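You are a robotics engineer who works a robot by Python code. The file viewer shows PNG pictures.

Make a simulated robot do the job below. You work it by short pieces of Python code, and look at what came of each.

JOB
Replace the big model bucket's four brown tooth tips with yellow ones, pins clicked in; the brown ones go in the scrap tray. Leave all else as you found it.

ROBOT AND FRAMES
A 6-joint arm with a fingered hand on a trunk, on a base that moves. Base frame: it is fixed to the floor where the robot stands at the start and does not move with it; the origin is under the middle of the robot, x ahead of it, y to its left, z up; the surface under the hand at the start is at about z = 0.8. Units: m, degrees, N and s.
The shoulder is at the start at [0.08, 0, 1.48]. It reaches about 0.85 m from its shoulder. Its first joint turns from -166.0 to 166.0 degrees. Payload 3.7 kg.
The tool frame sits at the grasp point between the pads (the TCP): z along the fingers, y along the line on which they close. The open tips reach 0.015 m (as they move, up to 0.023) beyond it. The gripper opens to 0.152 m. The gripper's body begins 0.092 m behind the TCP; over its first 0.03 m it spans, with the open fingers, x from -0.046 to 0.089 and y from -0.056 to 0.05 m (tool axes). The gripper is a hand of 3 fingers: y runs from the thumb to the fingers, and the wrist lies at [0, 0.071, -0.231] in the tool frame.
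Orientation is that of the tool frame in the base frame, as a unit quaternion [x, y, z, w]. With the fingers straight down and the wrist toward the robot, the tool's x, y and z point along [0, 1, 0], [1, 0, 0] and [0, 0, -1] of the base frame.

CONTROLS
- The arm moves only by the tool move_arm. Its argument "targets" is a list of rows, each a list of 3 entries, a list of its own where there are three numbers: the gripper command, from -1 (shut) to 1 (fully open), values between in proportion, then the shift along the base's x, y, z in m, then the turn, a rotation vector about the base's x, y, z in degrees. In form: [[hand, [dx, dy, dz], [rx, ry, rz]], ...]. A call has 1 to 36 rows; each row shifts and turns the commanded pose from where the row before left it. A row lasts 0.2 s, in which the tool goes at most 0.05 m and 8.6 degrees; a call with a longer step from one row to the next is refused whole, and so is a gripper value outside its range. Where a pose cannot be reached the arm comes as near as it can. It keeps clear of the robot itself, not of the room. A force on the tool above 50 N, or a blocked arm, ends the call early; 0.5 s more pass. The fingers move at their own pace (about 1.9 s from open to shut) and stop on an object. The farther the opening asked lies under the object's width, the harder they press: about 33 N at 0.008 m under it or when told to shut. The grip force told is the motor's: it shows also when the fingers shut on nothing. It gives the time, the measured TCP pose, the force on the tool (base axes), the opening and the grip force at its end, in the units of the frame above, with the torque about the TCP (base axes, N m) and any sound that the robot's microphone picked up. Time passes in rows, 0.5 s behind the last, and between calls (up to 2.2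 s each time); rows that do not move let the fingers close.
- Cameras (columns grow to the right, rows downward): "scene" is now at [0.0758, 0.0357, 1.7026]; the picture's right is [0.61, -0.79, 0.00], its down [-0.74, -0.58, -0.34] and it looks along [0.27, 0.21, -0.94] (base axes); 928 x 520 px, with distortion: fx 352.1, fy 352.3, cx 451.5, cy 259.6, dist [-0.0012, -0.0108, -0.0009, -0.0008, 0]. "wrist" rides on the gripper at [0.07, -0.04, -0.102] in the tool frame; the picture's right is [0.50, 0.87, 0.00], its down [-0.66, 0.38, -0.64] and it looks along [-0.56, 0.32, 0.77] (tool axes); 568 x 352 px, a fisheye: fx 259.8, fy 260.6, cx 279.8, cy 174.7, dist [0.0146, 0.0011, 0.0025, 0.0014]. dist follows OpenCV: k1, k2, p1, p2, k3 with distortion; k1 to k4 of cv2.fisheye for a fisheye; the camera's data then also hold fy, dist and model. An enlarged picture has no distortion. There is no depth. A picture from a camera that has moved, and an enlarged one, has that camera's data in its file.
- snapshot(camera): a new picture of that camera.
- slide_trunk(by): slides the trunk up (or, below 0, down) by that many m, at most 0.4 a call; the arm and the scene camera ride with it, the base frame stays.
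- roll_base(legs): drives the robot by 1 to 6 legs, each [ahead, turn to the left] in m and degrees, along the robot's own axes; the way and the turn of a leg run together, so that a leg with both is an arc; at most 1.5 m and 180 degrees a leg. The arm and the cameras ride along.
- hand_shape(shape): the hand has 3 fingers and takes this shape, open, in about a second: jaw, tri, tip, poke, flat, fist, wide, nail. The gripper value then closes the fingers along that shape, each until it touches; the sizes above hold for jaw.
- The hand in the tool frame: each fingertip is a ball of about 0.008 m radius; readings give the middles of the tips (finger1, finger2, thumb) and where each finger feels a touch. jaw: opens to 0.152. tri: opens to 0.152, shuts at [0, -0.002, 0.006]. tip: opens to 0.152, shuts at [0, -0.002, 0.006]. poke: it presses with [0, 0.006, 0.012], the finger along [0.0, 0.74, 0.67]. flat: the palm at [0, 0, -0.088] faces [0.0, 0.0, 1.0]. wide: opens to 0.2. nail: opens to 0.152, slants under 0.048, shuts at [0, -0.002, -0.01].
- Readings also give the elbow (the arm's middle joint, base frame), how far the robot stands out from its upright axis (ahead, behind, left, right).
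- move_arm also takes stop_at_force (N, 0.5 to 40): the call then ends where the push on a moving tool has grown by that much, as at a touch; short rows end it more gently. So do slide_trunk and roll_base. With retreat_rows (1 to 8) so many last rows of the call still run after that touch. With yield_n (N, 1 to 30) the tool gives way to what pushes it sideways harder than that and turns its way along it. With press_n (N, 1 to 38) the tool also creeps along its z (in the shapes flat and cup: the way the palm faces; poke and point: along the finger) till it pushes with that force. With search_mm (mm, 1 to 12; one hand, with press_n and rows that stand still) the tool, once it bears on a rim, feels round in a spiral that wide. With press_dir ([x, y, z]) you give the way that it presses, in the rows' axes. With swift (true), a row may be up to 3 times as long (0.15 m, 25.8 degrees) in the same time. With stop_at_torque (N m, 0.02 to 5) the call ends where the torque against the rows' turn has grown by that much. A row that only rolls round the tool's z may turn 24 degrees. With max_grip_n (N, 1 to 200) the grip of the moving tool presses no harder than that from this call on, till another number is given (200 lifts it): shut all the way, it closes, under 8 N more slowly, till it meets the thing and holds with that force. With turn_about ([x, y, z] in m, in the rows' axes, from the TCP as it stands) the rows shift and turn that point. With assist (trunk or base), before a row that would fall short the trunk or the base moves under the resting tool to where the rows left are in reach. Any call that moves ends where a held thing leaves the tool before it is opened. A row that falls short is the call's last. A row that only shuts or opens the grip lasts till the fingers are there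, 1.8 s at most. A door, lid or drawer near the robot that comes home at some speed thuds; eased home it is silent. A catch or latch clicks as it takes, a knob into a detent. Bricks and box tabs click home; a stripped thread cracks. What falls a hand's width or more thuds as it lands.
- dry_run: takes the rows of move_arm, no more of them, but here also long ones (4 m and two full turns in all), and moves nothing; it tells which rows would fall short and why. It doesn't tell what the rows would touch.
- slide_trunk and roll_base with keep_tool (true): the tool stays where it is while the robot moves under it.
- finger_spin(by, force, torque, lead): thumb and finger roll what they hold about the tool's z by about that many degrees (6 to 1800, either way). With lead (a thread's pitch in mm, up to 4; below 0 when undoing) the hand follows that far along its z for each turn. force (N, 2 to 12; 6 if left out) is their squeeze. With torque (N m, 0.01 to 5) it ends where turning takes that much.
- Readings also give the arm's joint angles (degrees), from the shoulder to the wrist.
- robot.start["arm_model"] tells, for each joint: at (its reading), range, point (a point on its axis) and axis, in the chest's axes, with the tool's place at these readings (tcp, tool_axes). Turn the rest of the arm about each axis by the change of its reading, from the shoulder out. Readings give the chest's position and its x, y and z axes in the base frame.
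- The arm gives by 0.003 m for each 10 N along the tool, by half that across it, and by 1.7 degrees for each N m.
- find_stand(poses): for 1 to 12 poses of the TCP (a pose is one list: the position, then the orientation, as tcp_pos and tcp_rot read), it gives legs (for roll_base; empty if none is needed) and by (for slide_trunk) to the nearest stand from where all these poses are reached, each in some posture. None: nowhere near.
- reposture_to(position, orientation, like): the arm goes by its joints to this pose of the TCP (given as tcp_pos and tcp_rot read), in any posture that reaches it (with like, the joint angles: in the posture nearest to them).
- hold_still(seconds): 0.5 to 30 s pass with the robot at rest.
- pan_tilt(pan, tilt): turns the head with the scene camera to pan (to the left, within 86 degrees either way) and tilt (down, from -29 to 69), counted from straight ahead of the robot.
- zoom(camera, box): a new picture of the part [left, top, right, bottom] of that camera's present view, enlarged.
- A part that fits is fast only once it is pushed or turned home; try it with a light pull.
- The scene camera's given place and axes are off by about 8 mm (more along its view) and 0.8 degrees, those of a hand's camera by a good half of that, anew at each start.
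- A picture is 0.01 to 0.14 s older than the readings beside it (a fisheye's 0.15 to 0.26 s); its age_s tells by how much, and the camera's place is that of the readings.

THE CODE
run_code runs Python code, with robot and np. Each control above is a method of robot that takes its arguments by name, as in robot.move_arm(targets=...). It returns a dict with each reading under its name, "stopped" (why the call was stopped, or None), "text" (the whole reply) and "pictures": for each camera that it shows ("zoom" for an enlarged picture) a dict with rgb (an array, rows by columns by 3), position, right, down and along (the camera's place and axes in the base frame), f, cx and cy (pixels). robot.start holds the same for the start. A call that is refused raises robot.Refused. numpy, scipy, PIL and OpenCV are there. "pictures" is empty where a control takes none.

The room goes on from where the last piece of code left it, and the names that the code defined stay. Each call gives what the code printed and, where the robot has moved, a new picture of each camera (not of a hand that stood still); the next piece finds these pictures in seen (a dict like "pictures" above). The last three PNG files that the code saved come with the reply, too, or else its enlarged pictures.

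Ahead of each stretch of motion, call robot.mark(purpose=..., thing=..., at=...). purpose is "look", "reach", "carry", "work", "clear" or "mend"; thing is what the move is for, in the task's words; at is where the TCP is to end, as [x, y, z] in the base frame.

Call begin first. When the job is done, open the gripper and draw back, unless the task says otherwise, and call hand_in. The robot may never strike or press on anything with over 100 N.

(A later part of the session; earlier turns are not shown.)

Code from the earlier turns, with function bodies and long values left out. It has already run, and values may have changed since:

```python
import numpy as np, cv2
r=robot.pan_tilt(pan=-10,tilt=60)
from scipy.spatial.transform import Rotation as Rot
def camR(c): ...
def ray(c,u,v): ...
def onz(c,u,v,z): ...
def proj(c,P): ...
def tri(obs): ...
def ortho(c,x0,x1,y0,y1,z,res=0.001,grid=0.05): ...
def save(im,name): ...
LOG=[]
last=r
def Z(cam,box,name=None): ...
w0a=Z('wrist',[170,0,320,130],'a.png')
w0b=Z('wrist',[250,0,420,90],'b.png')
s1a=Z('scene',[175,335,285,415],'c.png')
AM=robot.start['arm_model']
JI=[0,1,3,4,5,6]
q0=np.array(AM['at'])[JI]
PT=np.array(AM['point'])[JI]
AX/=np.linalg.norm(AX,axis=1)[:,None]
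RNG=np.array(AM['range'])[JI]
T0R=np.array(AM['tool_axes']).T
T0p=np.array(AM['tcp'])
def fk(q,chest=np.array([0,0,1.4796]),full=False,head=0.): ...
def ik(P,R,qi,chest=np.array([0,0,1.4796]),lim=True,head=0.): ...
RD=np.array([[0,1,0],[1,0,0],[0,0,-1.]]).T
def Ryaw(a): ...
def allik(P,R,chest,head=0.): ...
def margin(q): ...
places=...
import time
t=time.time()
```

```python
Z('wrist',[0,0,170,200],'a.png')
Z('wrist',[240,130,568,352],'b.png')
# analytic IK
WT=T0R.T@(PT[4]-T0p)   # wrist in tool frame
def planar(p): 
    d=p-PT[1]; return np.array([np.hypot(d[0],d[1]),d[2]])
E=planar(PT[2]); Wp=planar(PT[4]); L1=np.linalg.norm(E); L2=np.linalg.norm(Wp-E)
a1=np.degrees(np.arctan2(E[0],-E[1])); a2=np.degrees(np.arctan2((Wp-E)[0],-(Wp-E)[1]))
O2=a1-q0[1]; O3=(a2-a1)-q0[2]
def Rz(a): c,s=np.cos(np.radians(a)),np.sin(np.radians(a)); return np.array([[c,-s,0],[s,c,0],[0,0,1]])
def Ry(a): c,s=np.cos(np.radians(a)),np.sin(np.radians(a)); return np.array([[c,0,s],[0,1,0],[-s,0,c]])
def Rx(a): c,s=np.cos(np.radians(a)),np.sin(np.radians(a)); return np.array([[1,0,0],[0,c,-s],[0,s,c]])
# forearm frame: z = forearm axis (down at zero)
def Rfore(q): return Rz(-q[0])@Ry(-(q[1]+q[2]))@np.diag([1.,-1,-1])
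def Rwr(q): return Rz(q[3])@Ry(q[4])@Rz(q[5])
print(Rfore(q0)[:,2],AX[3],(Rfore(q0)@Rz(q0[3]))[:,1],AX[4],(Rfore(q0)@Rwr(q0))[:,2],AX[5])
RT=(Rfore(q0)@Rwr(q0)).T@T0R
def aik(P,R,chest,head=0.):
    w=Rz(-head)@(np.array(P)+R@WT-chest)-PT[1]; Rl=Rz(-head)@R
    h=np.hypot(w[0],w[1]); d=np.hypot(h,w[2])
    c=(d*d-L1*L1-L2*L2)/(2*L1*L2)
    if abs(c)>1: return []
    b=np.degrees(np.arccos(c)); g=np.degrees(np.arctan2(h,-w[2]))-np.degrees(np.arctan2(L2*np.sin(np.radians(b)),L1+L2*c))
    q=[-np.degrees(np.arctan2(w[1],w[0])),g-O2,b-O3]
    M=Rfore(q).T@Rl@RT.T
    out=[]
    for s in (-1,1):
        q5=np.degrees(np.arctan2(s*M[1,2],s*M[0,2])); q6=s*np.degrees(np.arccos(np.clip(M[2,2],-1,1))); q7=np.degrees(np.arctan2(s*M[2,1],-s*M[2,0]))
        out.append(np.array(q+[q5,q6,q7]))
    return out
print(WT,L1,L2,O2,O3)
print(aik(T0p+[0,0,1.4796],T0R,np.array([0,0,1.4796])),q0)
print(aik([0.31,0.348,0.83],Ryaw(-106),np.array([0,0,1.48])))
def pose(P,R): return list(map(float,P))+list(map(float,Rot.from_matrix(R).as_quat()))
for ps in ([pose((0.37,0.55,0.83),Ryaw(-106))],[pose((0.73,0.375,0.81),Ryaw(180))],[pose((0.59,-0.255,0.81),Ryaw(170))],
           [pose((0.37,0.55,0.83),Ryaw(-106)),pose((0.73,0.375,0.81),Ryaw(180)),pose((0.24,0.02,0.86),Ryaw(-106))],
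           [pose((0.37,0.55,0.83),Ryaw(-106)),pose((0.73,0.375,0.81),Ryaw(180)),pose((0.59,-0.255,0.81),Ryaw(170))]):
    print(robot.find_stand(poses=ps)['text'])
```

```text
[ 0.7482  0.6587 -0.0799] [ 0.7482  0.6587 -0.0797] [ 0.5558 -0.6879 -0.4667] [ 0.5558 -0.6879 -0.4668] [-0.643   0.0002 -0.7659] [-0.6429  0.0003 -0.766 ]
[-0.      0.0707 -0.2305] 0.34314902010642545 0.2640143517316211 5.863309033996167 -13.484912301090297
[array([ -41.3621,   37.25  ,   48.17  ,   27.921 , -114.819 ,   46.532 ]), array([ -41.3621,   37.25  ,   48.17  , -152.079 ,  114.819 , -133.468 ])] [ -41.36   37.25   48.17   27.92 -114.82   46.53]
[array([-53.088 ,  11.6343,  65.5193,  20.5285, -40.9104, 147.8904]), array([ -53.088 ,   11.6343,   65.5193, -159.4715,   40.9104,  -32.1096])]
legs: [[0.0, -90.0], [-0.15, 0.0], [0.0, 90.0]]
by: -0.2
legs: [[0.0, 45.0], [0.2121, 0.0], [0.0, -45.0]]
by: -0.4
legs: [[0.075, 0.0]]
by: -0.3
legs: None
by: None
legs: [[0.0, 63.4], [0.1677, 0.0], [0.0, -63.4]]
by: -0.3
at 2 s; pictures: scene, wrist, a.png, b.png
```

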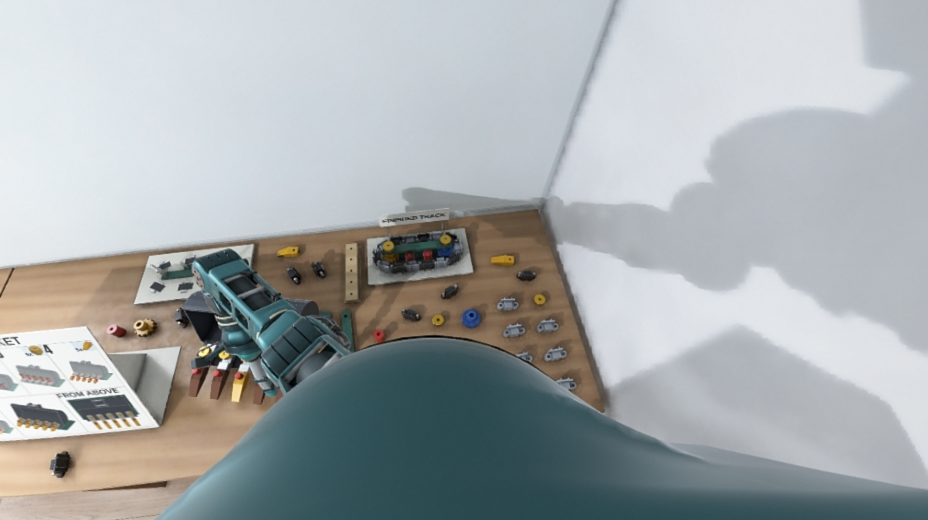

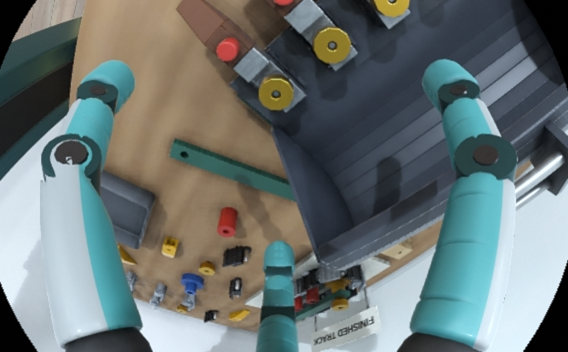

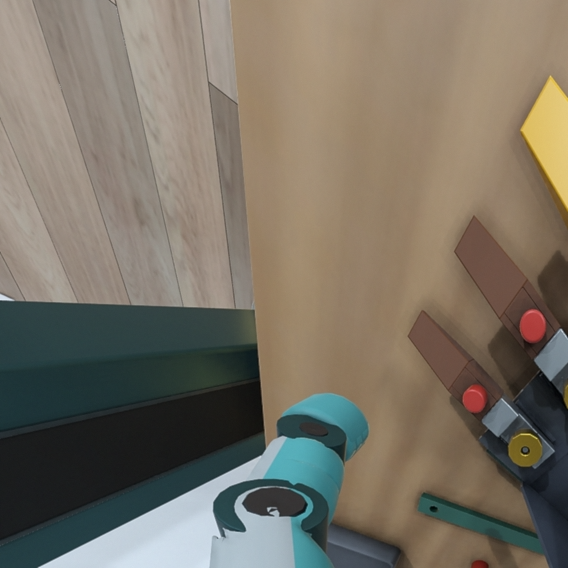

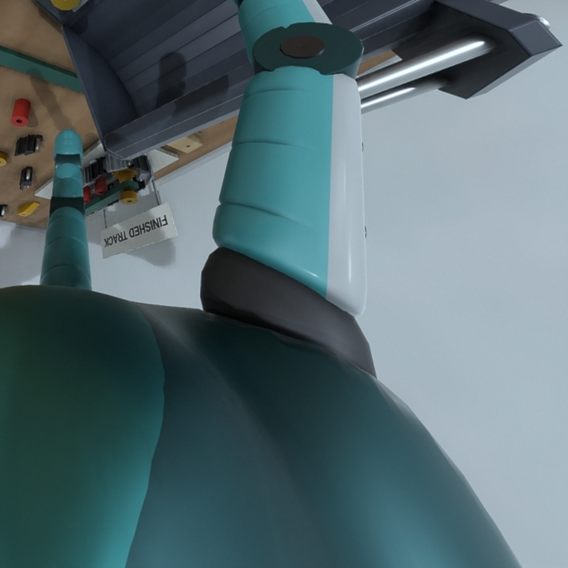

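```python
m=LOG[3]
for u,v in [(10,302),(250,310),(10,375),(255,345),(10,437),(255,380),(10,540),(258,432),(50,565),(260,460)]:
    o,d=ray(m,u,v); print(u,v,np.degrees(np.arctan2(d[1],d[0])).round(1), 'x at y=0.1,0.05,0,-0.05,-0.1:',[round(o[0]+d[0]*(y-o[1])/d[1],3) for y in (0.1,0.05,0,-0.05,-0.1)])
print('table edge',onz(m,231,5,0.8),onz(m,265,450,0.8))
def ok(P,R,chest,head=0.,mg=4,br=(0,)):
    s=aik(P,R,chest,head); best=None
    for i in br:
        if s and margin(s[i])>mg and s[i][2]>15: return s[i]
    return None
tasks=[('T1F1',(0.31,0.348,0.83),-106),('T1F1out',(0.27,0.36,0.83),-106),('T5F1',(0.37,0.55,0.83),-106),('T5F1up',(0.37,0.55,0.90),-106),('T1F2',(0.31,0.348,0.83),74),('T5F2',(0.37,0.55,0.83),74),
('rack',(0.545,0.185,0.86),-106),('tray',(0.24,0.02,0.86),-106),('A1',(0.73,0.375,0.81),180),('A2',(0.73,0.375,0.81),0),('B1',(0.59,-0.255,0.81),170),('B2',(0.59,-0.255,0.81),-10),('C1',(0.355,-0.03,0.81),0),('C2',(0.355,-0.03,0.81),180),('D1',(0.27,-0.13,0.81),90),('D2',(0.27,-0.13,0.81),-90)]
for sx,sy in [(0.08,0),(0.15,0),(0.2,0.0),(0.15,0.1),(0.2,0.1),(0.25,0.1),(0.2,0.2),(0.25,0.2),(0.3,0.2),(0.25,0.3),(0.2,0.4),(0.25,0.45)]:
    s='%.2f %.2f: '%(sx,sy)
    for n,P,y in tasks:
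        hs=[h for h in np.arange(1.12,1.481,0.02) if ok(P,Ryaw(y),np.array([sx-0.08,sy,h])) is not None]
        if hs: s+='%s[%.2f-%.2f] '%(n,hs[0],hs[-1])
    print(s)
```

```text
10 302 -151.6 x at y=0.1,0.05,0,-0.05,-0.1: [np.float64(-0.209), np.float64(-0.301), np.float64(-0.394), np.float64(-0.487), np.float64(-0.579)]
250 310 -151.8 x at y=0.1,0.05,0,-0.05,-0.1: [np.float64(-0.212), np.float64(-0.305), np.float64(-0.398), np.float64(-0.491), np.float64(-0.584)]
10 375 -145.5 x at y=0.1,0.05,0,-0.05,-0.1: [np.float64(-0.091), np.float64(-0.164), np.float64(-0.237), np.float64(-0.309), np.float64(-0.382)]
255 345 -146.2 x at y=0.1,0.05,0,-0.05,-0.1: [np.float64(-0.103), np.float64(-0.177), np.float64(-0.252), np.float64(-0.327), np.float64(-0.401)]
10 437 -140.3 x at y=0.1,0.05,0,-0.05,-0.1: [np.float64(-0.018), np.float64(-0.078), np.float64(-0.139), np.float64(-0.199), np.float64(-0.259)]
255 380 -140.7 x at y=0.1,0.05,0,-0.05,-0.1: [np.float64(-0.022), np.float64(-0.083), np.float64(-0.144), np.float64(-0.205), np.float64(-0.266)]
10 540 -132.1 x at y=0.1,0.05,0,-0.05,-0.1: [np.float64(0.071), np.float64(0.025), np.float64(-0.02), np.float64(-0.065), np.float64(-0.11)]
258 432 -132.6 x at y=0.1,0.05,0,-0.05,-0.1: [np.float64(0.066), np.float64(0.02), np.float64(-0.026), np.float64(-0.072), np.float64(-0.118)]
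50 565 -128.7 x at y=0.1,0.05,0,-0.05,-0.1: [np.float64(0.101), np.float64(0.061), np.float64(0.021), np.float64(-0.019), np.float64(-0.06)]
260 460 -128.4 x at y=0.1,0.05,0,-0.05,-0.1: [np.float64(0.103), np.float64(0.064), np.float64(0.024), np.float64(-0.016), np.float64(-0.055)]
table edge [0.1611 0.423  0.8   ] [0.1542 0.1727 0.8   ]
0.08 0.00: T1F1[1.16-1.48] T1F1out[1.28-1.48] T5F1[1.14-1.30] T5F1up[1.20-1.38] T1F2[1.42-1.42] rack[1.14-1.48] tray[1.34-1.48] B1[1.12-1.38] C2[1.46-1.48] D1[1.24-1.48] D2[1.46-1.48] 
0.15 0.00: T1F1[1.40-1.48] T1F2[1.46-1.46] rack[1.20-1.48] tray[1.38-1.48] B1[1.12-1.44] C2[1.30-1.48] D1[1.28-1.48] D2[1.48-1.48] 
0.20 0.00: T1F2[1.46-1.48] rack[1.22-1.48] tray[1.46-1.48] A1[1.12-1.16] B1[1.12-1.48] C2[1.30-1.48] D1[1.30-1.48] 
0.15 0.10: T1F1[1.22-1.48] T1F1out[1.36-1.48] T5F1[1.32-1.48] T5F1up[1.40-1.48] rack[1.26-1.48] A1[1.12-1.22] B1[1.12-1.36] C2[1.24-1.48] D1[1.24-1.48] 
0.20 0.10: T1F1[1.40-1.48] rack[1.28-1.48] A1[1.12-1.32] B1[1.12-1.42] C1[1.48-1.48] C2[1.26-1.48] D1[1.26-1.48] 
0.25 0.10: T1F1out[1.26-1.48] rack[1.28-1.48] A1[1.12-1.38] B1[1.12-1.46] C1[1.48-1.48] C2[1.28-1.48] D1[1.48-1.48] 
0.20 0.20: T1F1[1.32-1.48] T1F1out[1.32-1.48] T5F1[1.36-1.48] T5F1up[1.42-1.48] T5F2[1.44-1.44] rack[1.34-1.48] A1[1.12-1.38] B1[1.12-1.30] C1[1.46-1.48] C2[1.24-1.48] D1[1.26-1.48] D2[1.46-1.48] 
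0.25 0.20: T1F1[1.34-1.48] T1F1out[1.32-1.48] T5F2[1.46-1.46] rack[1.36-1.48] A1[1.12-1.44] B1[1.12-1.34] C1[1.44-1.48] C2[1.28-1.48] D2[1.46-1.48] 
0.30 0.20: T1F1[1.32-1.48] T1F1out[1.32-1.48] T5F2[1.48-1.48] rack[1.36-1.48] A1[1.12-1.48] B1[1.12-1.38] C1[1.42-1.48] C2[1.32-1.48] D2[1.46-1.48] 
0.25 0.30: T1F1[1.34-1.48] T1F1out[1.44-1.48] T5F1[1.34-1.48] T5F1up[1.40-1.48] rack[1.42-1.48] A1[1.36-1.48] C1[1.40-1.48] C2[1.26-1.48] D2[1.38-1.38] 
0.20 0.40: T1F1[1.44-1.48] T1F1out[1.46-1.48] T5F1[1.28-1.48] T5F1up[1.34-1.48] T1F2[1.38-1.48] rack[1.40-1.48] tray[1.48-1.48] C1[1.32-1.40] C2[1.20-1.46] D1[1.38-1.42] 
0.25 0.45: T5F1[1.32-1.48] T5F1up[1.38-1.48] T1F2[1.32-1.48] rack[1.44-1.48] A1[1.36-1.48] C1[1.28-1.36] C2[1.20-1.40]
at 2 s; pictures: none, as the robot has not moved
```

```python
wC=Z('wrist',[108,222,196,280],'a.png')
sA=Z('scene',[268,236,312,266],'b.png')
sB=Z('scene',[480,245,526,275],'c.png')
print(wC['f'],sA['f'],sB['f'])
```

```text
1167.8 4893.5 4893.5
at 2 s; pictures: a.png, b.png, c.png
```

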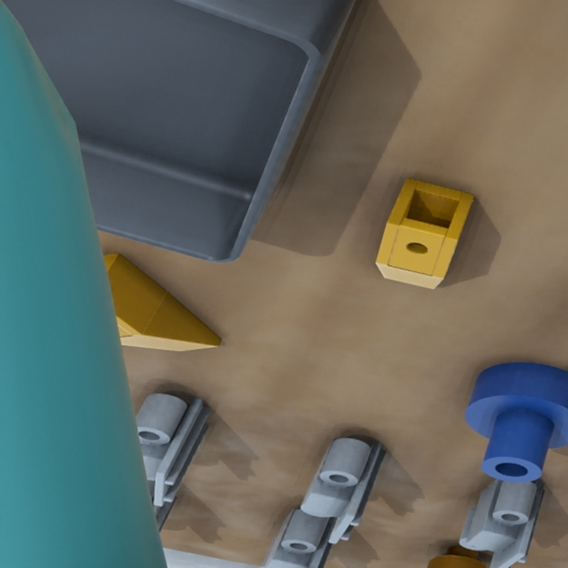

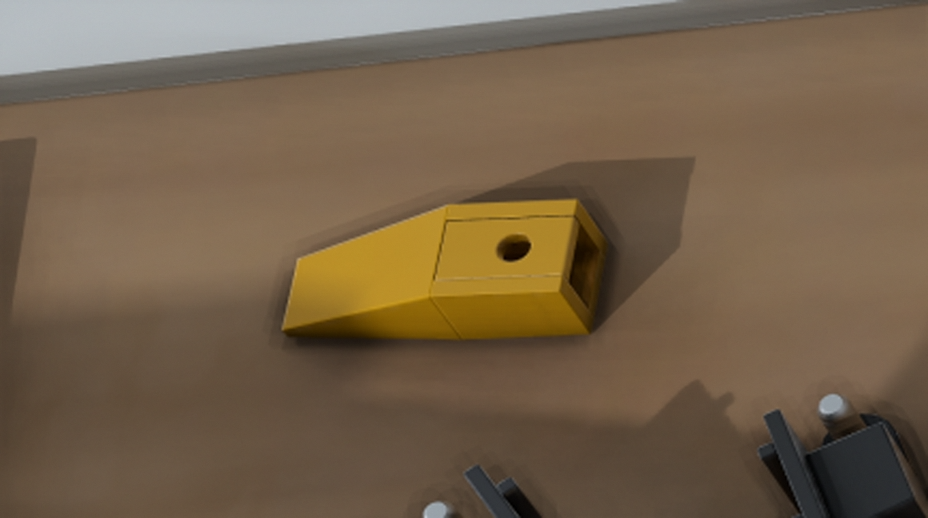

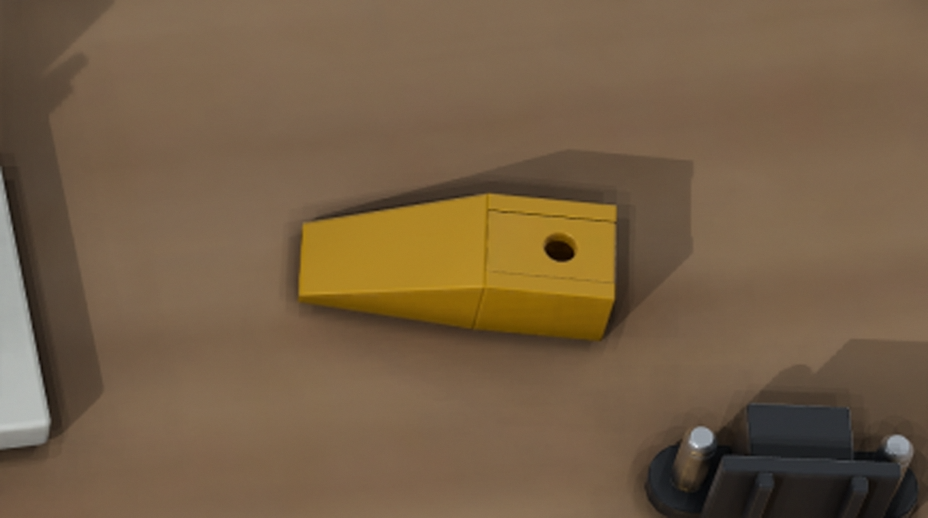

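```python
from scipy.optimize import least_squares
def tipts(d):
    Ls,W,H,Lt,Wp,zp,xh=d
    return dict(trL=(0,W/2,H),trR=(0,-W/2,H),brL=(0,W/2,0),brR=(0,-W/2,0),tfL=(-Ls,W/2,H),tfR=(-Ls,-W/2,H),bfL=(-Ls,W/2,0),bfR=(-Ls,-W/2,0),pL=(-Ls-Lt,Wp/2,zp),pR=(-Ls-Lt,-Wp/2,zp),hole=(-xh,0,H))
oA=dict(trL=(577,199),trR=(560,291),brR=(590,333),brL=(607,243),tfL=(447,206),tfR=(430,294),bfR=(461,339),pL=(297,259),pR=(282,330),hole=(513,247))
oB=dict(trL=(616,206),trR=(613,298),brR=(601,340),tfL=(487,194),tfR=(484,287),bfR=(474,328),pL=(302,223),pR=(299,296),hole=(560,247))
oC=dict(brR=(407,178),brL=(475,194),trR=(386,224),trL=(459,238),tfR=(376,264),tfL=(443,279),hole=(417,248))
def res(x):
    T=tipts(x[:7]); out=[]
    for k,(c,o) in enumerate([(sA,oA),(sB,oB),(wC,oC)]):
        px,py,a=x[7+3*k:10+3*k]
        for n,uv in o.items():
            out+=list((proj(c,Rz(a)@np.array(T[n])+[px,py,0.8])[0]-uv)*(1 if k<2 else 0.5))
    return np.array(out)
s=least_squares(res,[.027,.022,.022,.04,.017,.005,.012,.73,.35,-90,.59,-.28,-100,.355,0,90],x_scale=[.001]*7+[.001,.001,1]*3)
print(s.x[:7]*1000,s.x[7:],np.abs(s.fun).max(),s.fun.round(1))
print(onz(wC,221,342,0.807),onz(wC,122,254,0.80),onz(wC,167,291,0.8))
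```

```text
[26.718  22.5724 19.3479 38.0068 18.0624  4.303  11.1685] [   0.7228    0.3455  -96.6416    0.5797   -0.2818 -105.8057    0.3546   -0.0154  -78.85  ] 26.642699979033807 [ -3.4  -0.3  -3.3  -2.8   0.6   1.3  -0.1   2.7   1.3  -1.2   0.    0.4   5.    1.4   0.6  -0.2  -0.2   0.   -0.4  -1.2  -1.5  -0.9   0.   -1.   -1.8   1.7
   1.5   0.    1.6  -1.3  -0.2   2.5   0.2   0.1  -0.6  -0.3   0.8  -0.9  -1.9  14.8  -3.4  12.6  -1.6  15.8  -4.3  14.6   4.2 -25.4   5.9 -26.6   0.5  -1.8]
[ 0.3017 -0.1356  0.807 ] [ 0.259  -0.1004  0.8   ] [ 0.2767 -0.12    0.8   ]
at 2 s; pictures: none, as the robot has not moved
```

```python
oC=dict(brL=(407,178),brR=(475,194),trL=(386,224),trR=(459,238),tfL=(376,264),tfR=(443,279),hole=(417,248))
s=least_squares(res,[.027,.022,.022,.04,.017,.005,.012,.73,.35,-90,.59,-.28,-100,.355,0,90],x_scale=[.001]*7+[.001,.001,1]*3)
print(s.x[:7]*1000,s.x[7:],np.abs(s.fun).max(),s.fun.round(1))
TD=s.x[:7].copy()
# T1 on the bucket: fit full pose from w0a
oT1=dict(trL=(339,250),trR=(270,340),tfL=(229,151),tfR=(163,242),pL=(80,-12),pR=(33,68))
oT1=dict(trR=(271,341),trL=(336,257),tfL=(229,151),tfR=(163,242),pR=(33,68))
def fitpose(views,x0,d=None,free=(0,1,2,3,4,5)):
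    T=tipts(TD if d is None else d); x0=np.array(x0,float); free=list(free)
    def f(y):
        x=x0.copy(); x[free]=y
        R=Rz(x[3])@Ry(x[4])@Rx(x[5]); out=[]
        for c,o in views:
            for n,uv in o.items(): out+=list(proj(c,R@np.array(T[n])+x[:3])[0]-uv)
        return np.array(out)
    s=least_squares(f,x0[free],x_scale=np.array([.001]*3+[1]*3)[free]); x=x0.copy(); x[free]=s.x
    return x,s.fun.round(1)
print(fitpose([(w0a,oT1)],[0.34,0.34,0.83,-16,0,0],free=(0,1,2,3)))
print(fitpose([(w0a,oT1)],[0.34,0.34,0.83,-16,0,0],free=(0,1,2,3,4)))
oT3=dict(trL=(519,232),trR=(581,238),brR=(600,247),tfL=(487,310),tfR=(549,316),pL=(475,426),pR=(526,430))
oT4=dict(trL=(381,218),trR=(443,223),brR=(467,234),tfL=(349,294),tfR=(411,302),pL=(337,408),pR=(388,414))
print(fitpose([(s1a,oT3)],[0.38,0.44,0.83,-16,0,0],free=(0,1,2,3,4)))
print(fitpose([(s1a,oT4)],[0.39,0.49,0.83,-16,0,0],free=(0,1,2,3,4)))
```

```text
[27.4108 22.8387 17.8913 37.7476 18.0806  3.2249 11.6132] [   0.7234    0.3456  -96.7108    0.5802   -0.2825 -105.8002    0.352     0.002    94.5864] 2.100135202989293 [-0.9  0.5 -1.1 -1.1  0.2 -0.5 -0.1 -0.1  0.8 -0.4 -0.8  2.1  1.4 -0.4  0.7 -0.2 -0.2  0.1 -0.1  0.1 -0.1 -0.4  1.4  0.5  0.6 -0.2 -0.3  0.3 -0.2 -0.1 -1.1
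  0.3  0.2  0.1 -0.7 -0.4  0.1 -0.1  0.   0.1 -0.7  0.3  0.9 -0.6 -1.   0.5  0.3 -0.3  0.2 -0.3  0.2  0.1]
(array([  0.3378,   0.3405,   0.8383, -14.9683,   0.    ,   0.    ]), array([-1.6, -2.4, -0.4,  2.1,  1.5, -0.8,  2.9,  0.3, -2.5,  0.7]))
(array([  0.3384,   0.341 ,   0.8412, -14.7039,  -1.8389,   0.    ]), array([-1.8, -0.9, -0. ,  2.2,  0.7, -2.5,  1.9,  0.2, -1. ,  1.2]))
(array([  0.3693,   0.4404,   0.8467, -15.2393,  -0.8083,   0.    ]), array([-1. , -0. , -3. , -0.2,  2.2,  0.8,  1.8, -0.8,  0.6, -0.8,  1. ,  0. , -1.5,  1. ]))
(array([  0.3853,   0.4938,   0.8417, -15.5202,  -1.8628,   0.    ]), array([ 0.6, -0.3, -2.3,  0.8,  0.6, -1. ,  1.9,  0.2, -0.1, -1.5,  1.2,  1.3, -2. ,  0.4]))
at 2 s; pictures: none, as the robot has not moved
```

```python
from scipy.spatial.transform import Slerp
CAMP0=np.array([0.07,-0.04,-0.102])
Rt0=Rot.from_quat(robot.start['tcp_rot']).as_matrix()
def G(gap): return float(np.clip(gap/0.152*2-1,-1,1))
state={'g':1.0}
def cur(): return np.array(last['tcp_pos'],float),Rot.from_quat(last['tcp_rot']).as_matrix()
def chest():
    ax=np.array(last['chest axes']); return np.array(last['chest position'],float),float(np.degrees(np.arctan2(ax[0][1],ax[0][0])))
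def yawof(R): return float(np.degrees(np.arctan2(R[1,1],R[0,1])))
def brief(r):
    R=Rot.from_quat(r['tcp_rot']).as_matrix()
    print('t',r['time_s'],'P',r['tcp_pos'],'yaw %.2f'%yawof(R),'z',R[:,2].round(3),'F',r['contact_force'],'T',r['ft_torque'],'gap',r['finger_gap'],'ff',r['finger_force'],'stop:',r['stopped'])
    print('   tips',np.array(r['fingertips']).tolist(),'q',r['joint angles'],'chest',r['chest position'])
    known=('time_s','tcp_pos','tcp_rot','contact_force','ft_torque','finger_gap','finger_force','shape','fingertips','joint angles','elbow','trunk travel','robot x','stands out','chest','head pan')
    for l in r['text'].split('\n'):
        if not l.startswith(known): print('   >',l)
def mv(rows,**kw):
    global last
    r=robot.move_arm(targets=rows,**kw); last=r; state['g']=rows[-1][0]; brief(r); return r
def rows_from(poses,gs):
    rows=[]
    for (p0,r0),(p1,r1),g in zip(poses[:-1],poses[1:],gs):
        rows.append([float(g),[float(v) for v in p1-p0],[float(v) for v in np.degrees(Rot.from_matrix(r1@r0.T).as_rotvec())]])
    return rows
def check(poses,verbose=True):
    c,h=chest(); qs=[]
    for p,r in poses:
        s=aik(p,r,c,h)
        if not s: print('UNREACHABLE',p); return None
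        qs.append(s[0])
    qs=np.array(qs)
    if verbose: print('q min',qs.min(0).round(0),'max',qs.max(0).round(0),'max step',np.abs(np.diff(qs,axis=0)).max(0).round(0),'margin %.1f'%min(margin(q) for q in qs))
    return qs
def line(P1,R1=None,n=None,g=None,v=0.03,w=7.5,start=None):
    P0,R0=cur() if start is None else start
    P1=np.array(P1,float); R1=R0 if R1 is None else R1
    rv=Rot.from_matrix(R1@R0.T).as_rotvec()
    if n is None: n=max(1,int(np.ceil(max(np.linalg.norm(P1-P0)/v,np.degrees(np.linalg.norm(rv))/w))))
    return [(P0+(P1-P0)*t,Rot.from_rotvec(rv*t).as_matrix()@R0) for t in np.linspace(0,1,n+1)]
def go(poses,g=None,**kw):
    g=state['g'] if g is None else g
    gs=[g]*(len(poses)-1) if np.isscalar(g) else g
    return mv(rows_from(poses,gs),**kw)
def ZP(P,half,name=None,cam='wrist'):
    c=robot.snapshot(camera=cam)['pictures'][cam]
    u,v=proj(c,P)[0]; 
    H,W=c['rgb'].shape[:2]
    return Z(cam,[max(0,u-half),max(0,v-half),min(W,u+half),min(H,v+half)],name)
last=r
ps=line([0.345,0.338,0.925],Ryaw(-52)); check(ps)
robot.mark(purpose='reach',thing='red pin of the first brown tooth tip',at=[0.326,0.3435,0.85])
go(ps,G(0.06))
w1a=ZP([0.335,0.342,0.85],65,'a.png')
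w1b=ZP([0.355,0.39,0.85],65,'b.png')
```

```text
q min [ -43.   21.   48.   28. -115.   46.] max [-41.  37.  73.  40. -90.  96.] max step [1. 2. 4. 4. 5. 8.] margin 0.5
t 3.4 P [0.3453, 0.3391, 0.927] yaw -51.83 z [-0.003 -0.003 -1.   ] F [-1.1, 0.2, 0.4] T [0.0, 0.0, 0.0] gap 0.0637 ff 0.2 stop: None
   tips [[0.034, 0.0198, 0.0075], [-0.0337, 0.0208, 0.0072], [-0.0004, -0.0417, 0.0071]] q [-42.6, 21.2, 0.0, 72.9, 39.9, -90.4, 96.2] chest [-0.0003, -0.0002, 1.4796]
   > joints allow a turn about the tool's z of: [70.0, -60.0]
at 3 s; pictures: scene, wrist, a.png, b.png
```

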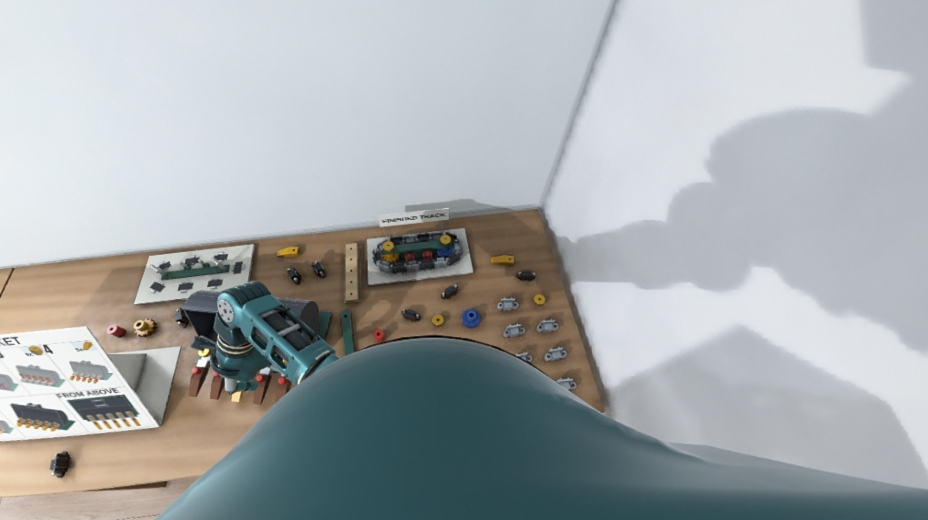

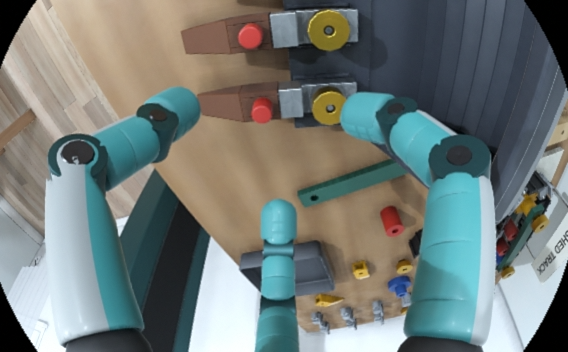

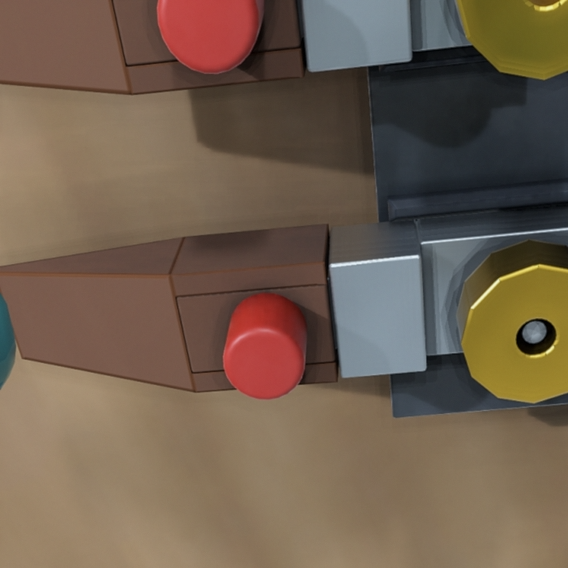

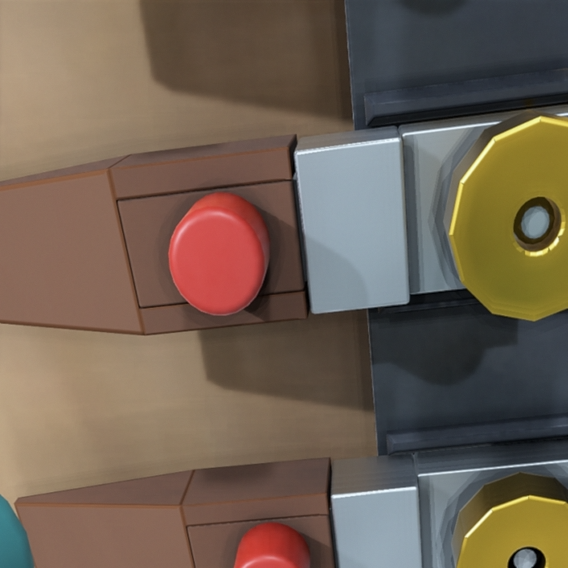

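```python
W1=seen['wrist']; P,R=cur()
for n,uv in dict(dist=(158,116),mid=(78,153)).items():
    o,d=ray(W1,*uv); o=R.T@(o-P); d=R.T@d
    print(n,[ (o+d*(x-o[0])/d[0]) for x in (0.008,0.012)])
w1c=Z('wrist',[300,250,385,325],'a.png')
w1d=Z('wrist',[230,215,350,320],'b.png')
w1e=Z('wrist',[130,70,400,260],'c.png')
```

```text
dist [array([ 0.008 , -0.0618, -0.0177]), array([ 0.012 , -0.0604, -0.0234])]
mid [array([ 0.008 , -0.076 , -0.0515]), array([ 0.012 , -0.0737, -0.0549])]
at 3 s; pictures: a.png, b.png, c.png
```

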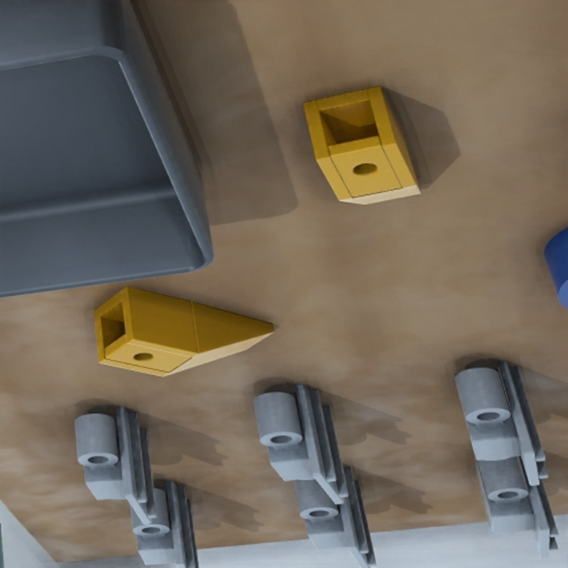

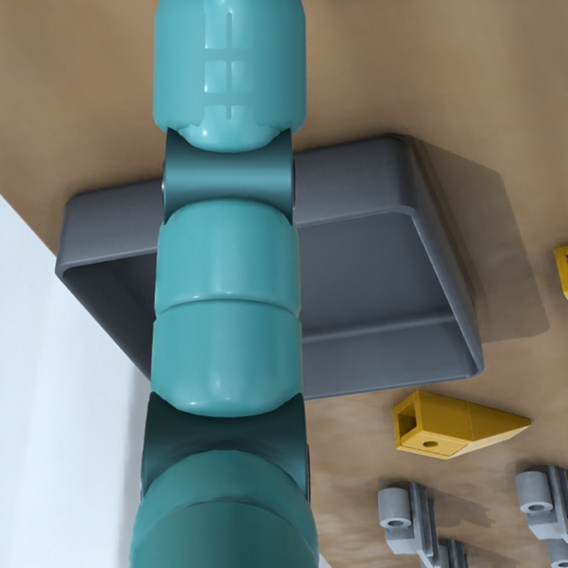

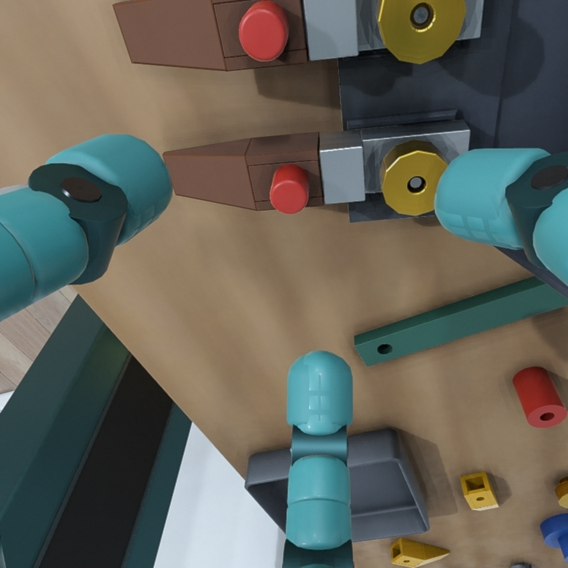

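```python
for n,a,b in [('pin1',(246,273),(262,356)),('tfL',(229,151),(171,274)),('tfR',(163,242),(195,391)),('pR',(33,68),(21,357)),('adFL',(337,268),(331,264)),('adFR',(272,343),(340,378)),('adRL',(388,323),(421,254)),('adRR',(326,392),(426,371)),('nut',(411,433),(534,332)),('brL',(342,246),(328,226)),('bfL',(245,141),(183,238))]:
    print(n,*tri([(w0a,*a),(w1a,*b)]))
oC1=dict(brL=(304,103),brR=(381,86),trL=(317,157),trR=(398,140),tfL=(339,201),tfR=(418,187),hole=(365,169))
print(fitpose([(w1c,oC1)],[0.35,0,0.8,94,0,0],free=(0,1,3)))
print(fitpose([(w1c,oC1),(wC,oC)],[0.35,0,0.8,94,0,0],free=(0,1,2,3)))
oD=dict(brR=(128,287),brL=(95,310),trR=(132,339),trL=(99,363),tfR=(196,353),tfL=(163,376),bfR=(192,300),pR=(274,329),hole=(143,356))
print(fitpose([(w1c,oD)],[0.25,-0.1,0.8,150,0,0],free=(0,1,3)))
print('tray',[onz(w1d,*uv,0.8) for uv in [(68,197),(402,135)]])
for z in (0.83,0.835,0.84): print(z,[onz(w1d,*uv,z) for uv in [(56,268),(417,207),(483,374)]])
```

```text
pin1 [0.3254 0.3364 0.8492] [0.0012085062584243434, 0.0012085062584244164]
tfL [0.3121 0.3532 0.8348] [0.0012362097696558437, 0.001236209769655897]
tfR [0.3057 0.3295 0.838 ] [0.0013659360121520403, 0.001365936012151999]
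pR [0.2663 0.3432 0.8192] [0.0008455776241078446, 0.0008455776241078088]
adFL [0.343  0.3447 0.8384] [0.0014745505516297619, 0.0014745505516296949]
adFR [0.3364 0.3227 0.8417] [0.001321015086608302, 0.0013210150866083347]
adRL [0.3597 0.3391 0.8356] [0.001654545879566715, 0.001654545879566681]
adRR [0.3533 0.3185 0.8427] [0.0017695458736187214, 0.0017695458736189085]
nut [0.3758 0.3228 0.8507] [0.0018046906648448882, 0.0018046906648449]
brL [0.3424 0.3452 0.8184] [0.0015075139234419633, 0.001507513923441911]
bfL [0.3124 0.3533 0.816 ] [0.0012551922538784912, 0.001255192253878489]
(array([ 0.3547, -0.0055,  0.8   , 92.8215,  0.    ,  0.    ]), array([ 1.8,  0.1, -0.9,  0.8,  2.2,  1.5, -1.8,  2.4,  1.1, -2.1, -3.4, -2.9,  0.9, -0.7]))
(array([ 0.3539,  0.0032,  0.803 , 93.5814,  0.    ,  0.    ]), array([-4.2, -3.9, -5.9, -4.1, -3.8, -1.7, -6.7, -1.6, -3.1, -4.7, -6.6, -6.3, -3.8, -4. ,  3.3,  7.2,  2. ,  8.2,  5.1,  6.2,  1.4,  9.1,  2.3,  6.4,  2.2,
        7.1,  3. ,  7.9]))
(array([  0.249 ,  -0.1178,   0.8   , 133.6662,   0.    ,   0.    ]), array([-1.9,  0.2, -0.1,  1.5,  0.5, -0.6,  1.3, -0.9,  1.7, -1.3,  1.3, -1.3, -2.3,  0.9, -1.4,  1.4,  0.8, -0.1]))
tray [array([0.1788, 0.0991, 0.8   ]), array([0.3074, 0.0906, 0.8   ])]
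0.83 [array([0.1792, 0.1015, 0.83  ]), array([0.3095, 0.0923, 0.83  ]), array([ 0.3013, -0.0363,  0.83  ])]
0.835 [array([0.1841, 0.1093, 0.835 ]), array([0.3111, 0.1004, 0.835 ]), array([ 0.3031, -0.025 ,  0.835 ])]
0.84 [array([0.1889, 0.1172, 0.84  ]), array([0.3127, 0.1085, 0.84  ]), array([ 0.3049, -0.0137,  0.84  ])]
at 3 s; pictures: none, as the robot has not moved
```

```python
ps=line([0.327,0.339,0.892],Ryaw(-105.3)); check(ps)
go(ps,G(0.036))
W2=seen['wrist']
w2a=ZP([0.327,0.339,0.835],75,'a.png')
w2b=ZP([0.345,0.39,0.835],75,'b.png')
w2c=Z('wrist',[0,150,260,352],'c.png')
```

```text
q min [-50.  10.  72.  19. -90.  96.] max [-43.  21.  82.  40. -56. 150.] max step [1. 2. 2. 5. 5. 9.] margin 22.4
t 5.4 P [0.3262, 0.3395, 0.8914] yaw -105.74 z [ 0.008  0.001 -1.   ] F [0.5, -0.1, 0.3] T [0.04, 0.0, -0.02] gap 0.036 ff 0.1 stop: None
   tips [[0.023, 0.0133, 0.0059], [-0.0226, 0.0137, 0.0057], [0.0003, -0.0262, 0.0061]] q [-50.3, 9.4, 0.0, 82.5, 18.3, -55.6, 150.4] chest [-0.0004, -0.0003, 1.4796]
   > joints allow a turn about the tool's z of: [10.0, -330.0]
at 5 s; pictures: scene, wrist, a.png, b.png, c.png
```

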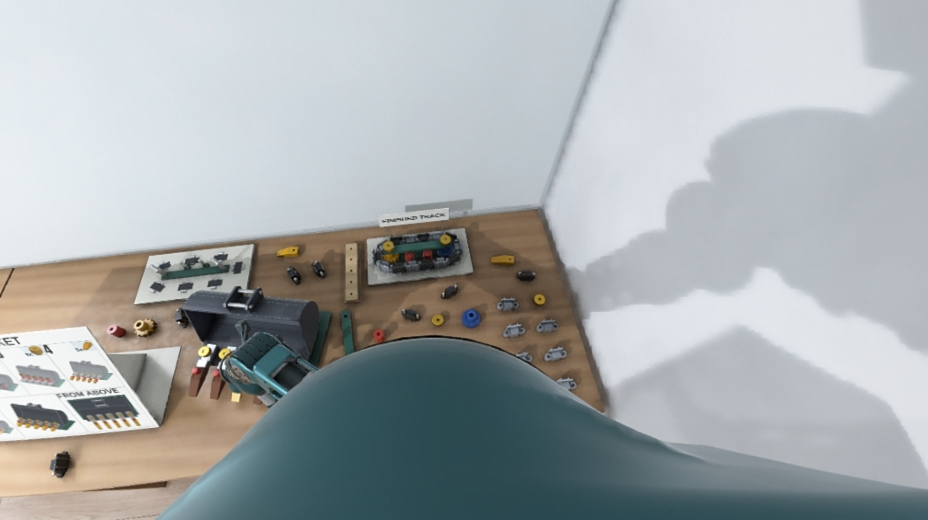

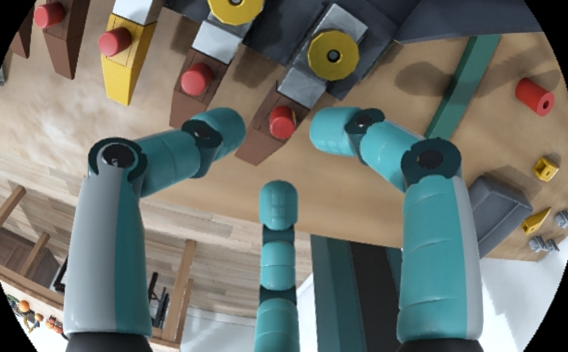

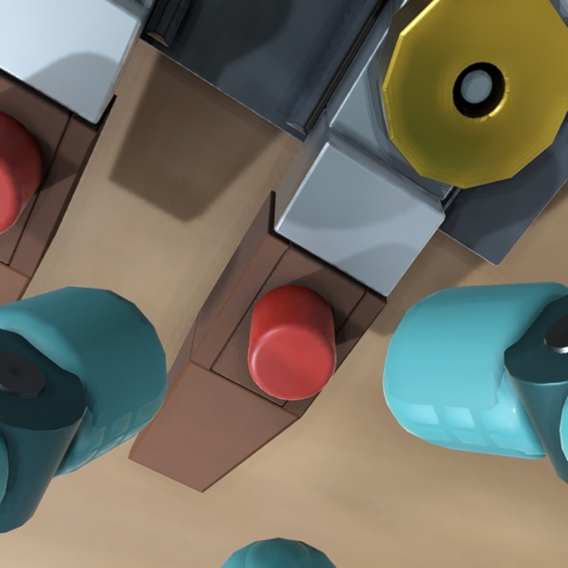

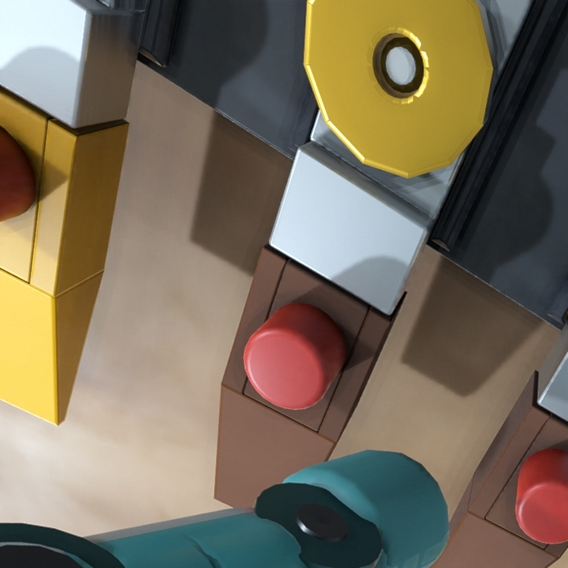

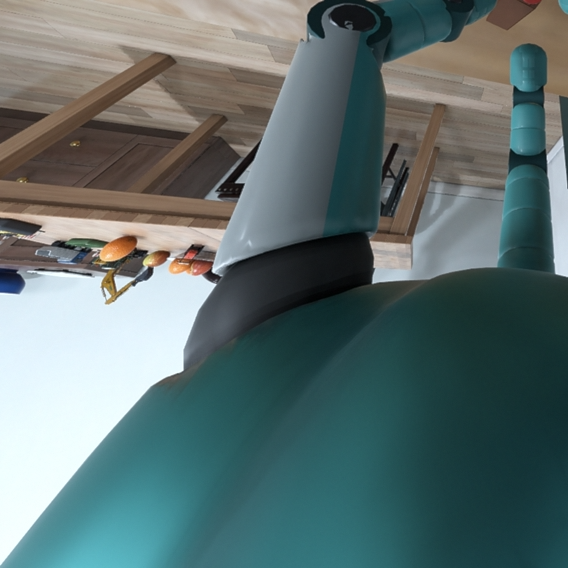

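```python
w2d=Z('wrist',[505,145,568,245],'a.png')
w2e=Z('wrist',[10,0,160,115],'b.png')
w2f=Z('wrist',[215,90,345,240],'c.png')
for p in (w2d,w2e,w2f): print(p['f'],p['cx'],p['cy'])
print(w2a['f'])
```

```text
704.2 -813.9 184.3
299.9 643.0 643.0
939.1 283.1 322.5
869.0
at 5 s; pictures: a.png, b.png, c.png
```

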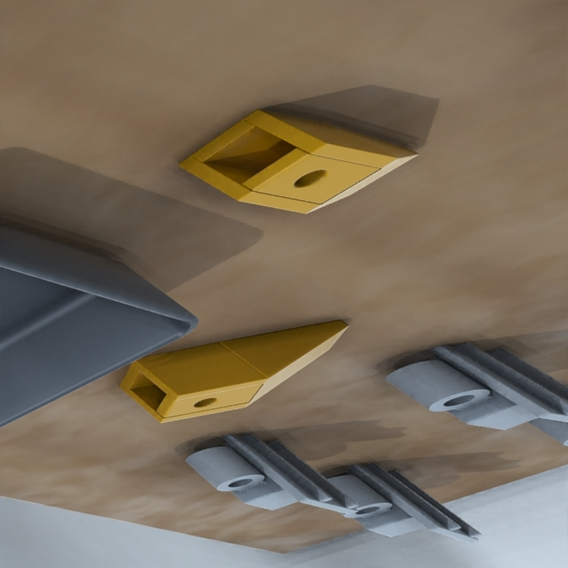

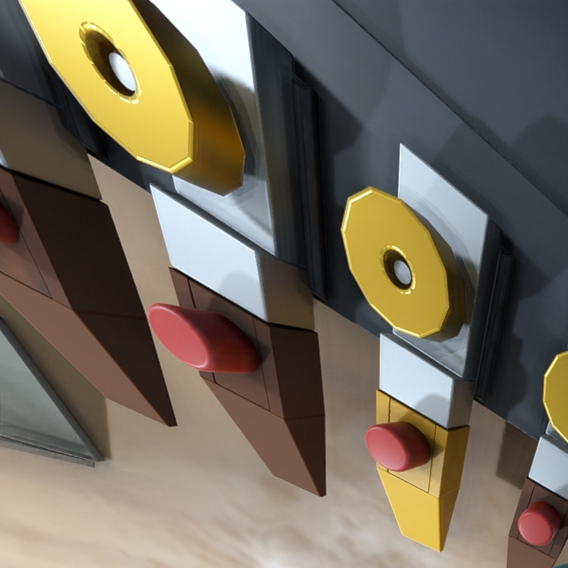

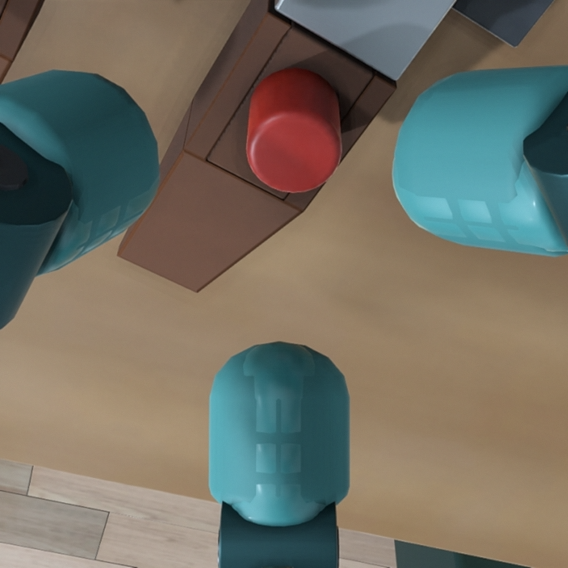

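```python
OBS=[]
def add(c,pre,d):
    for n,uv in d.items(): OBS.append((c,pre+n,uv))
add(w0a,'1',dict(pin=(246,273),tfL=(229,151),tfR=(163,242),pR=(33,68),adFL=(337,268),adFR=(272,343),adRL=(388,323),adRR=(326,392),nut=(411,433),brL=(342,246),bfL=(245,141),lip=(262,402)))
add(w1a,'1',dict(pin=(262,356),tfL=(171,274),tfR=(195,391),pR=(21,357),adFL=(331,264),adFR=(340,378),adRL=(421,254),adRR=(426,371),nut=(534,332),brL=(328,226),bfL=(183,238),lip=(393,417)))
add(w2a,'1',dict(pin=(292,363),tfL=(190,361),tfR=(300,417),pL=(129,459),pR=(203,491),adFL=(275,231),adFR=(386,296),adRL=(328,141),adRR=(444,211),nut=(476,85),brL=(273,191),lip=(497,264)))
add(w0b,'2',dict(adFL=(177,149),adFR=(105,235),adRL=(222,215),nut=(239,329),pin=(101,144),tfR=(11,121)))
add(w1b,'2',dict(adFL=(297,151),adFR=(312,313),adRL=(400,138),adRR=(409,304),nut=(536,222),pin=(216,260),tfL=(108,167),tfR=(144,334)))
add(w2b,'2',dict(adFL=(268,245),adFR=(390,315),adRL=(298,147),adRR=(428,227),nut=(400,66),pin=(287,370),tfL=(221,383),tfR=(334,442)))
add(w0b,'3',dict(nut=(454,121))); add(w2e,'3',dict(nut=(402,272)))
add(wC,'C',oC); add(w1c,'C',oC1); add(w2d,'C',dict(brL=(178,165),brR=(259,109),trL=(238,202),tfL=(307,213),hole=(310,179)))
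add(w1c,'D',oD); add(w2d,'D',dict(brR=(138,357),brL=(120,386),trR=(176,393),trL=(160,422),tfL=(247,406),tfR=(268,377),bfR=(219,341),hole=(205,402),pR=(349,323)))
add(wC,'D',dict(pR=(221,342),bfR=(167,291)))
def corr(c,x,e=None):
    R=camR(c); p=np.array(c['position'],float)+R@x[:3]; R=R@Rot.from_rotvec(np.radians(x[3:6])).as_matrix()
    if e is not None:
        dR=Rot.from_rotvec(np.radians(e[3:])).as_matrix(); t=c['tcp_pos']
        p=t+dR@(p-t)+e[:3]; R=dR@R
    d=dict(c); d.update(position=p,right=R[:,0],down=R[:,1],along=R[:,2]); return d
def skey(c): return tuple(np.round(c['position'],3))
def bundle(OBS,x0=np.zeros(6),sp=0.0003,sr=0.08,extra=None):
    cnt={}
    for c,n,uv in OBS: cnt.setdefault(n,set()).add(skey(c))
    names=sorted(n for n in cnt if len(cnt[n])>1); ob=[o for o in OBS if o[1] in names]
    st=sorted(set(skey(o[0]) for o in ob)); views={}
    for c,n,uv in ob: views.setdefault(c['id'],(c,[],[])); views[c['id']][1].append(names.index(n)); views[c['id']][2].append(uv)
    P0=np.array([tri([(corr(c,x0),*uv) for c,m,uv in ob if m==n])[0] for n in names])
    ns=len(st)
    def f(x):
        P=x[6+6*ns:].reshape(-1,3); out=[]
        for c,idx,uv in views.values():
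            k=st.index(skey(c)); out.append((proj(corr(c,x[:6],x[6+6*k:12+6*k]),P[idx])-np.array(uv)).ravel()/1.2)
        out.append(x[:3]/0.003); out.append(x[3:6]/0.35)
        out.append((x[6:6+6*ns].reshape(-1,6)/([sp]*3+[sr]*3)).ravel())
        if extra: out.append(extra(x[:6],dict(zip(names,P))))
        return np.concatenate(out)
    xs=np.r_[[.001]*3,[.1]*3,([.0003]*3+[.1]*3)*ns,[.001]*P0.size]
    s=least_squares(f,np.r_[x0,np.zeros(6*ns),P0.ravel()],x_scale=xs,loss='soft_l1',f_scale=1.5)
    cov=np.linalg.inv(s.jac.T@s.jac); sd=np.sqrt(np.diag(cov))
    print('mount mm',s.x[:3]*1000,'deg',s.x[3:6],'sd',sd[:3]*1000,sd[3:6],'rms',np.sqrt(np.mean(s.fun[:2*len(ob)]**2))*1.2)
    for k in range(ns): print('  station',s.x[6+6*k:9+6*k]*1000,s.x[9+6*k:12+6*k])
    return s.x[:6],dict(zip(names,s.x[6+6*ns:].reshape(-1,3))),s
XC,LM,s=bundle(OBS)
for n,p in LM.items(): print(n,p)
```

```text
mount mm [0.8853 4.5514 3.0664] deg [-0.6044 -0.0233 -0.1884] sd [0.4557 2.8695 3.3513] [0.169  0.2434 0.2819] rms 0.8510020601664033
  station [-0.1108 -0.028   0.2166] [-0.0684  0.0109 -0.0997]
  station [ 0.2663 -0.0669 -0.1823] [ 0.0922 -0.0765 -0.0305]
  station [-0.1263  0.0962 -0.0262] [-0.0148  0.0677  0.3011]
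1adFL [0.3456 0.3449 0.8625]
1adFR [0.3396 0.3245 0.8631]
1adRL [0.3603 0.3406 0.8616]
1adRR [0.3548 0.3202 0.8623]
1bfL [0.3187 0.3527 0.8436]
1brL [0.3451 0.3452 0.8445]
1lip [0.343  0.3029 0.8452]
1nut [0.3748 0.3253 0.8724]
1pR [0.2779 0.3436 0.8455]
1pin [0.3302 0.3381 0.8738]
1tfL [0.3187 0.3531 0.8614]
1tfR [0.3126 0.3314 0.8618]
2adFL [0.3594 0.395  0.8604]
2adFR [0.3535 0.374  0.8604]
2adRL [0.3745 0.3907 0.8605]
2adRR [0.3687 0.3694 0.8606]
2nut [0.3892 0.3751 0.8714]
2pin [0.3444 0.388  0.8729]
2tfL [0.3326 0.4034 0.8595]
2tfR [0.3264 0.3815 0.8606]
3nut [0.4039 0.4263 0.8688]
CbrL [0.3446 0.0314 0.8278]
CbrR [0.3657 0.034  0.8284]
Chole [0.3556 0.0226 0.8444]
CtfL [0.3462 0.0071 0.8445]
CtfR [0.3674 0.0074 0.8443]
CtrL [0.3442 0.0305 0.8436]
CtrR [0.3661 0.0281 0.8408]
DbfR [ 0.2873 -0.0732  0.8313]
DbrL [ 0.254  -0.0747  0.829 ]
DbrR [ 0.2664 -0.0737  0.8237]
Dhole [ 0.2679 -0.0765  0.8447]
DpR [ 0.3096 -0.0934  0.8358]
DtfL [ 0.2693 -0.0976  0.8439]
DtfR [ 0.2828 -0.0908  0.8409]
DtrL [ 0.2528 -0.0771  0.8444]
DtrR [ 0.2663 -0.0694  0.8413]
at 5 s; pictures: none, as the robot has not moved
```

```python
s2a=Z('scene',[330,290,490,350],'a.png')
s2b=Z('scene',[325,235,385,310],'b.png')
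w2g=Z('wrist',[430,20,568,140],'c.png')
save(np.hstack([w1e['rgb'],wC['rgb']]),'d.png')
for p in (s2a,s2b,w2g): print(p['f'],p['cx'],p['cy'])
```

```text
2041.3 704.1 -91.1
2434.7 1131.0 170.0
284.8 -42.9 610.6
at 5 s; pictures: b.png, c.png, d.png
```

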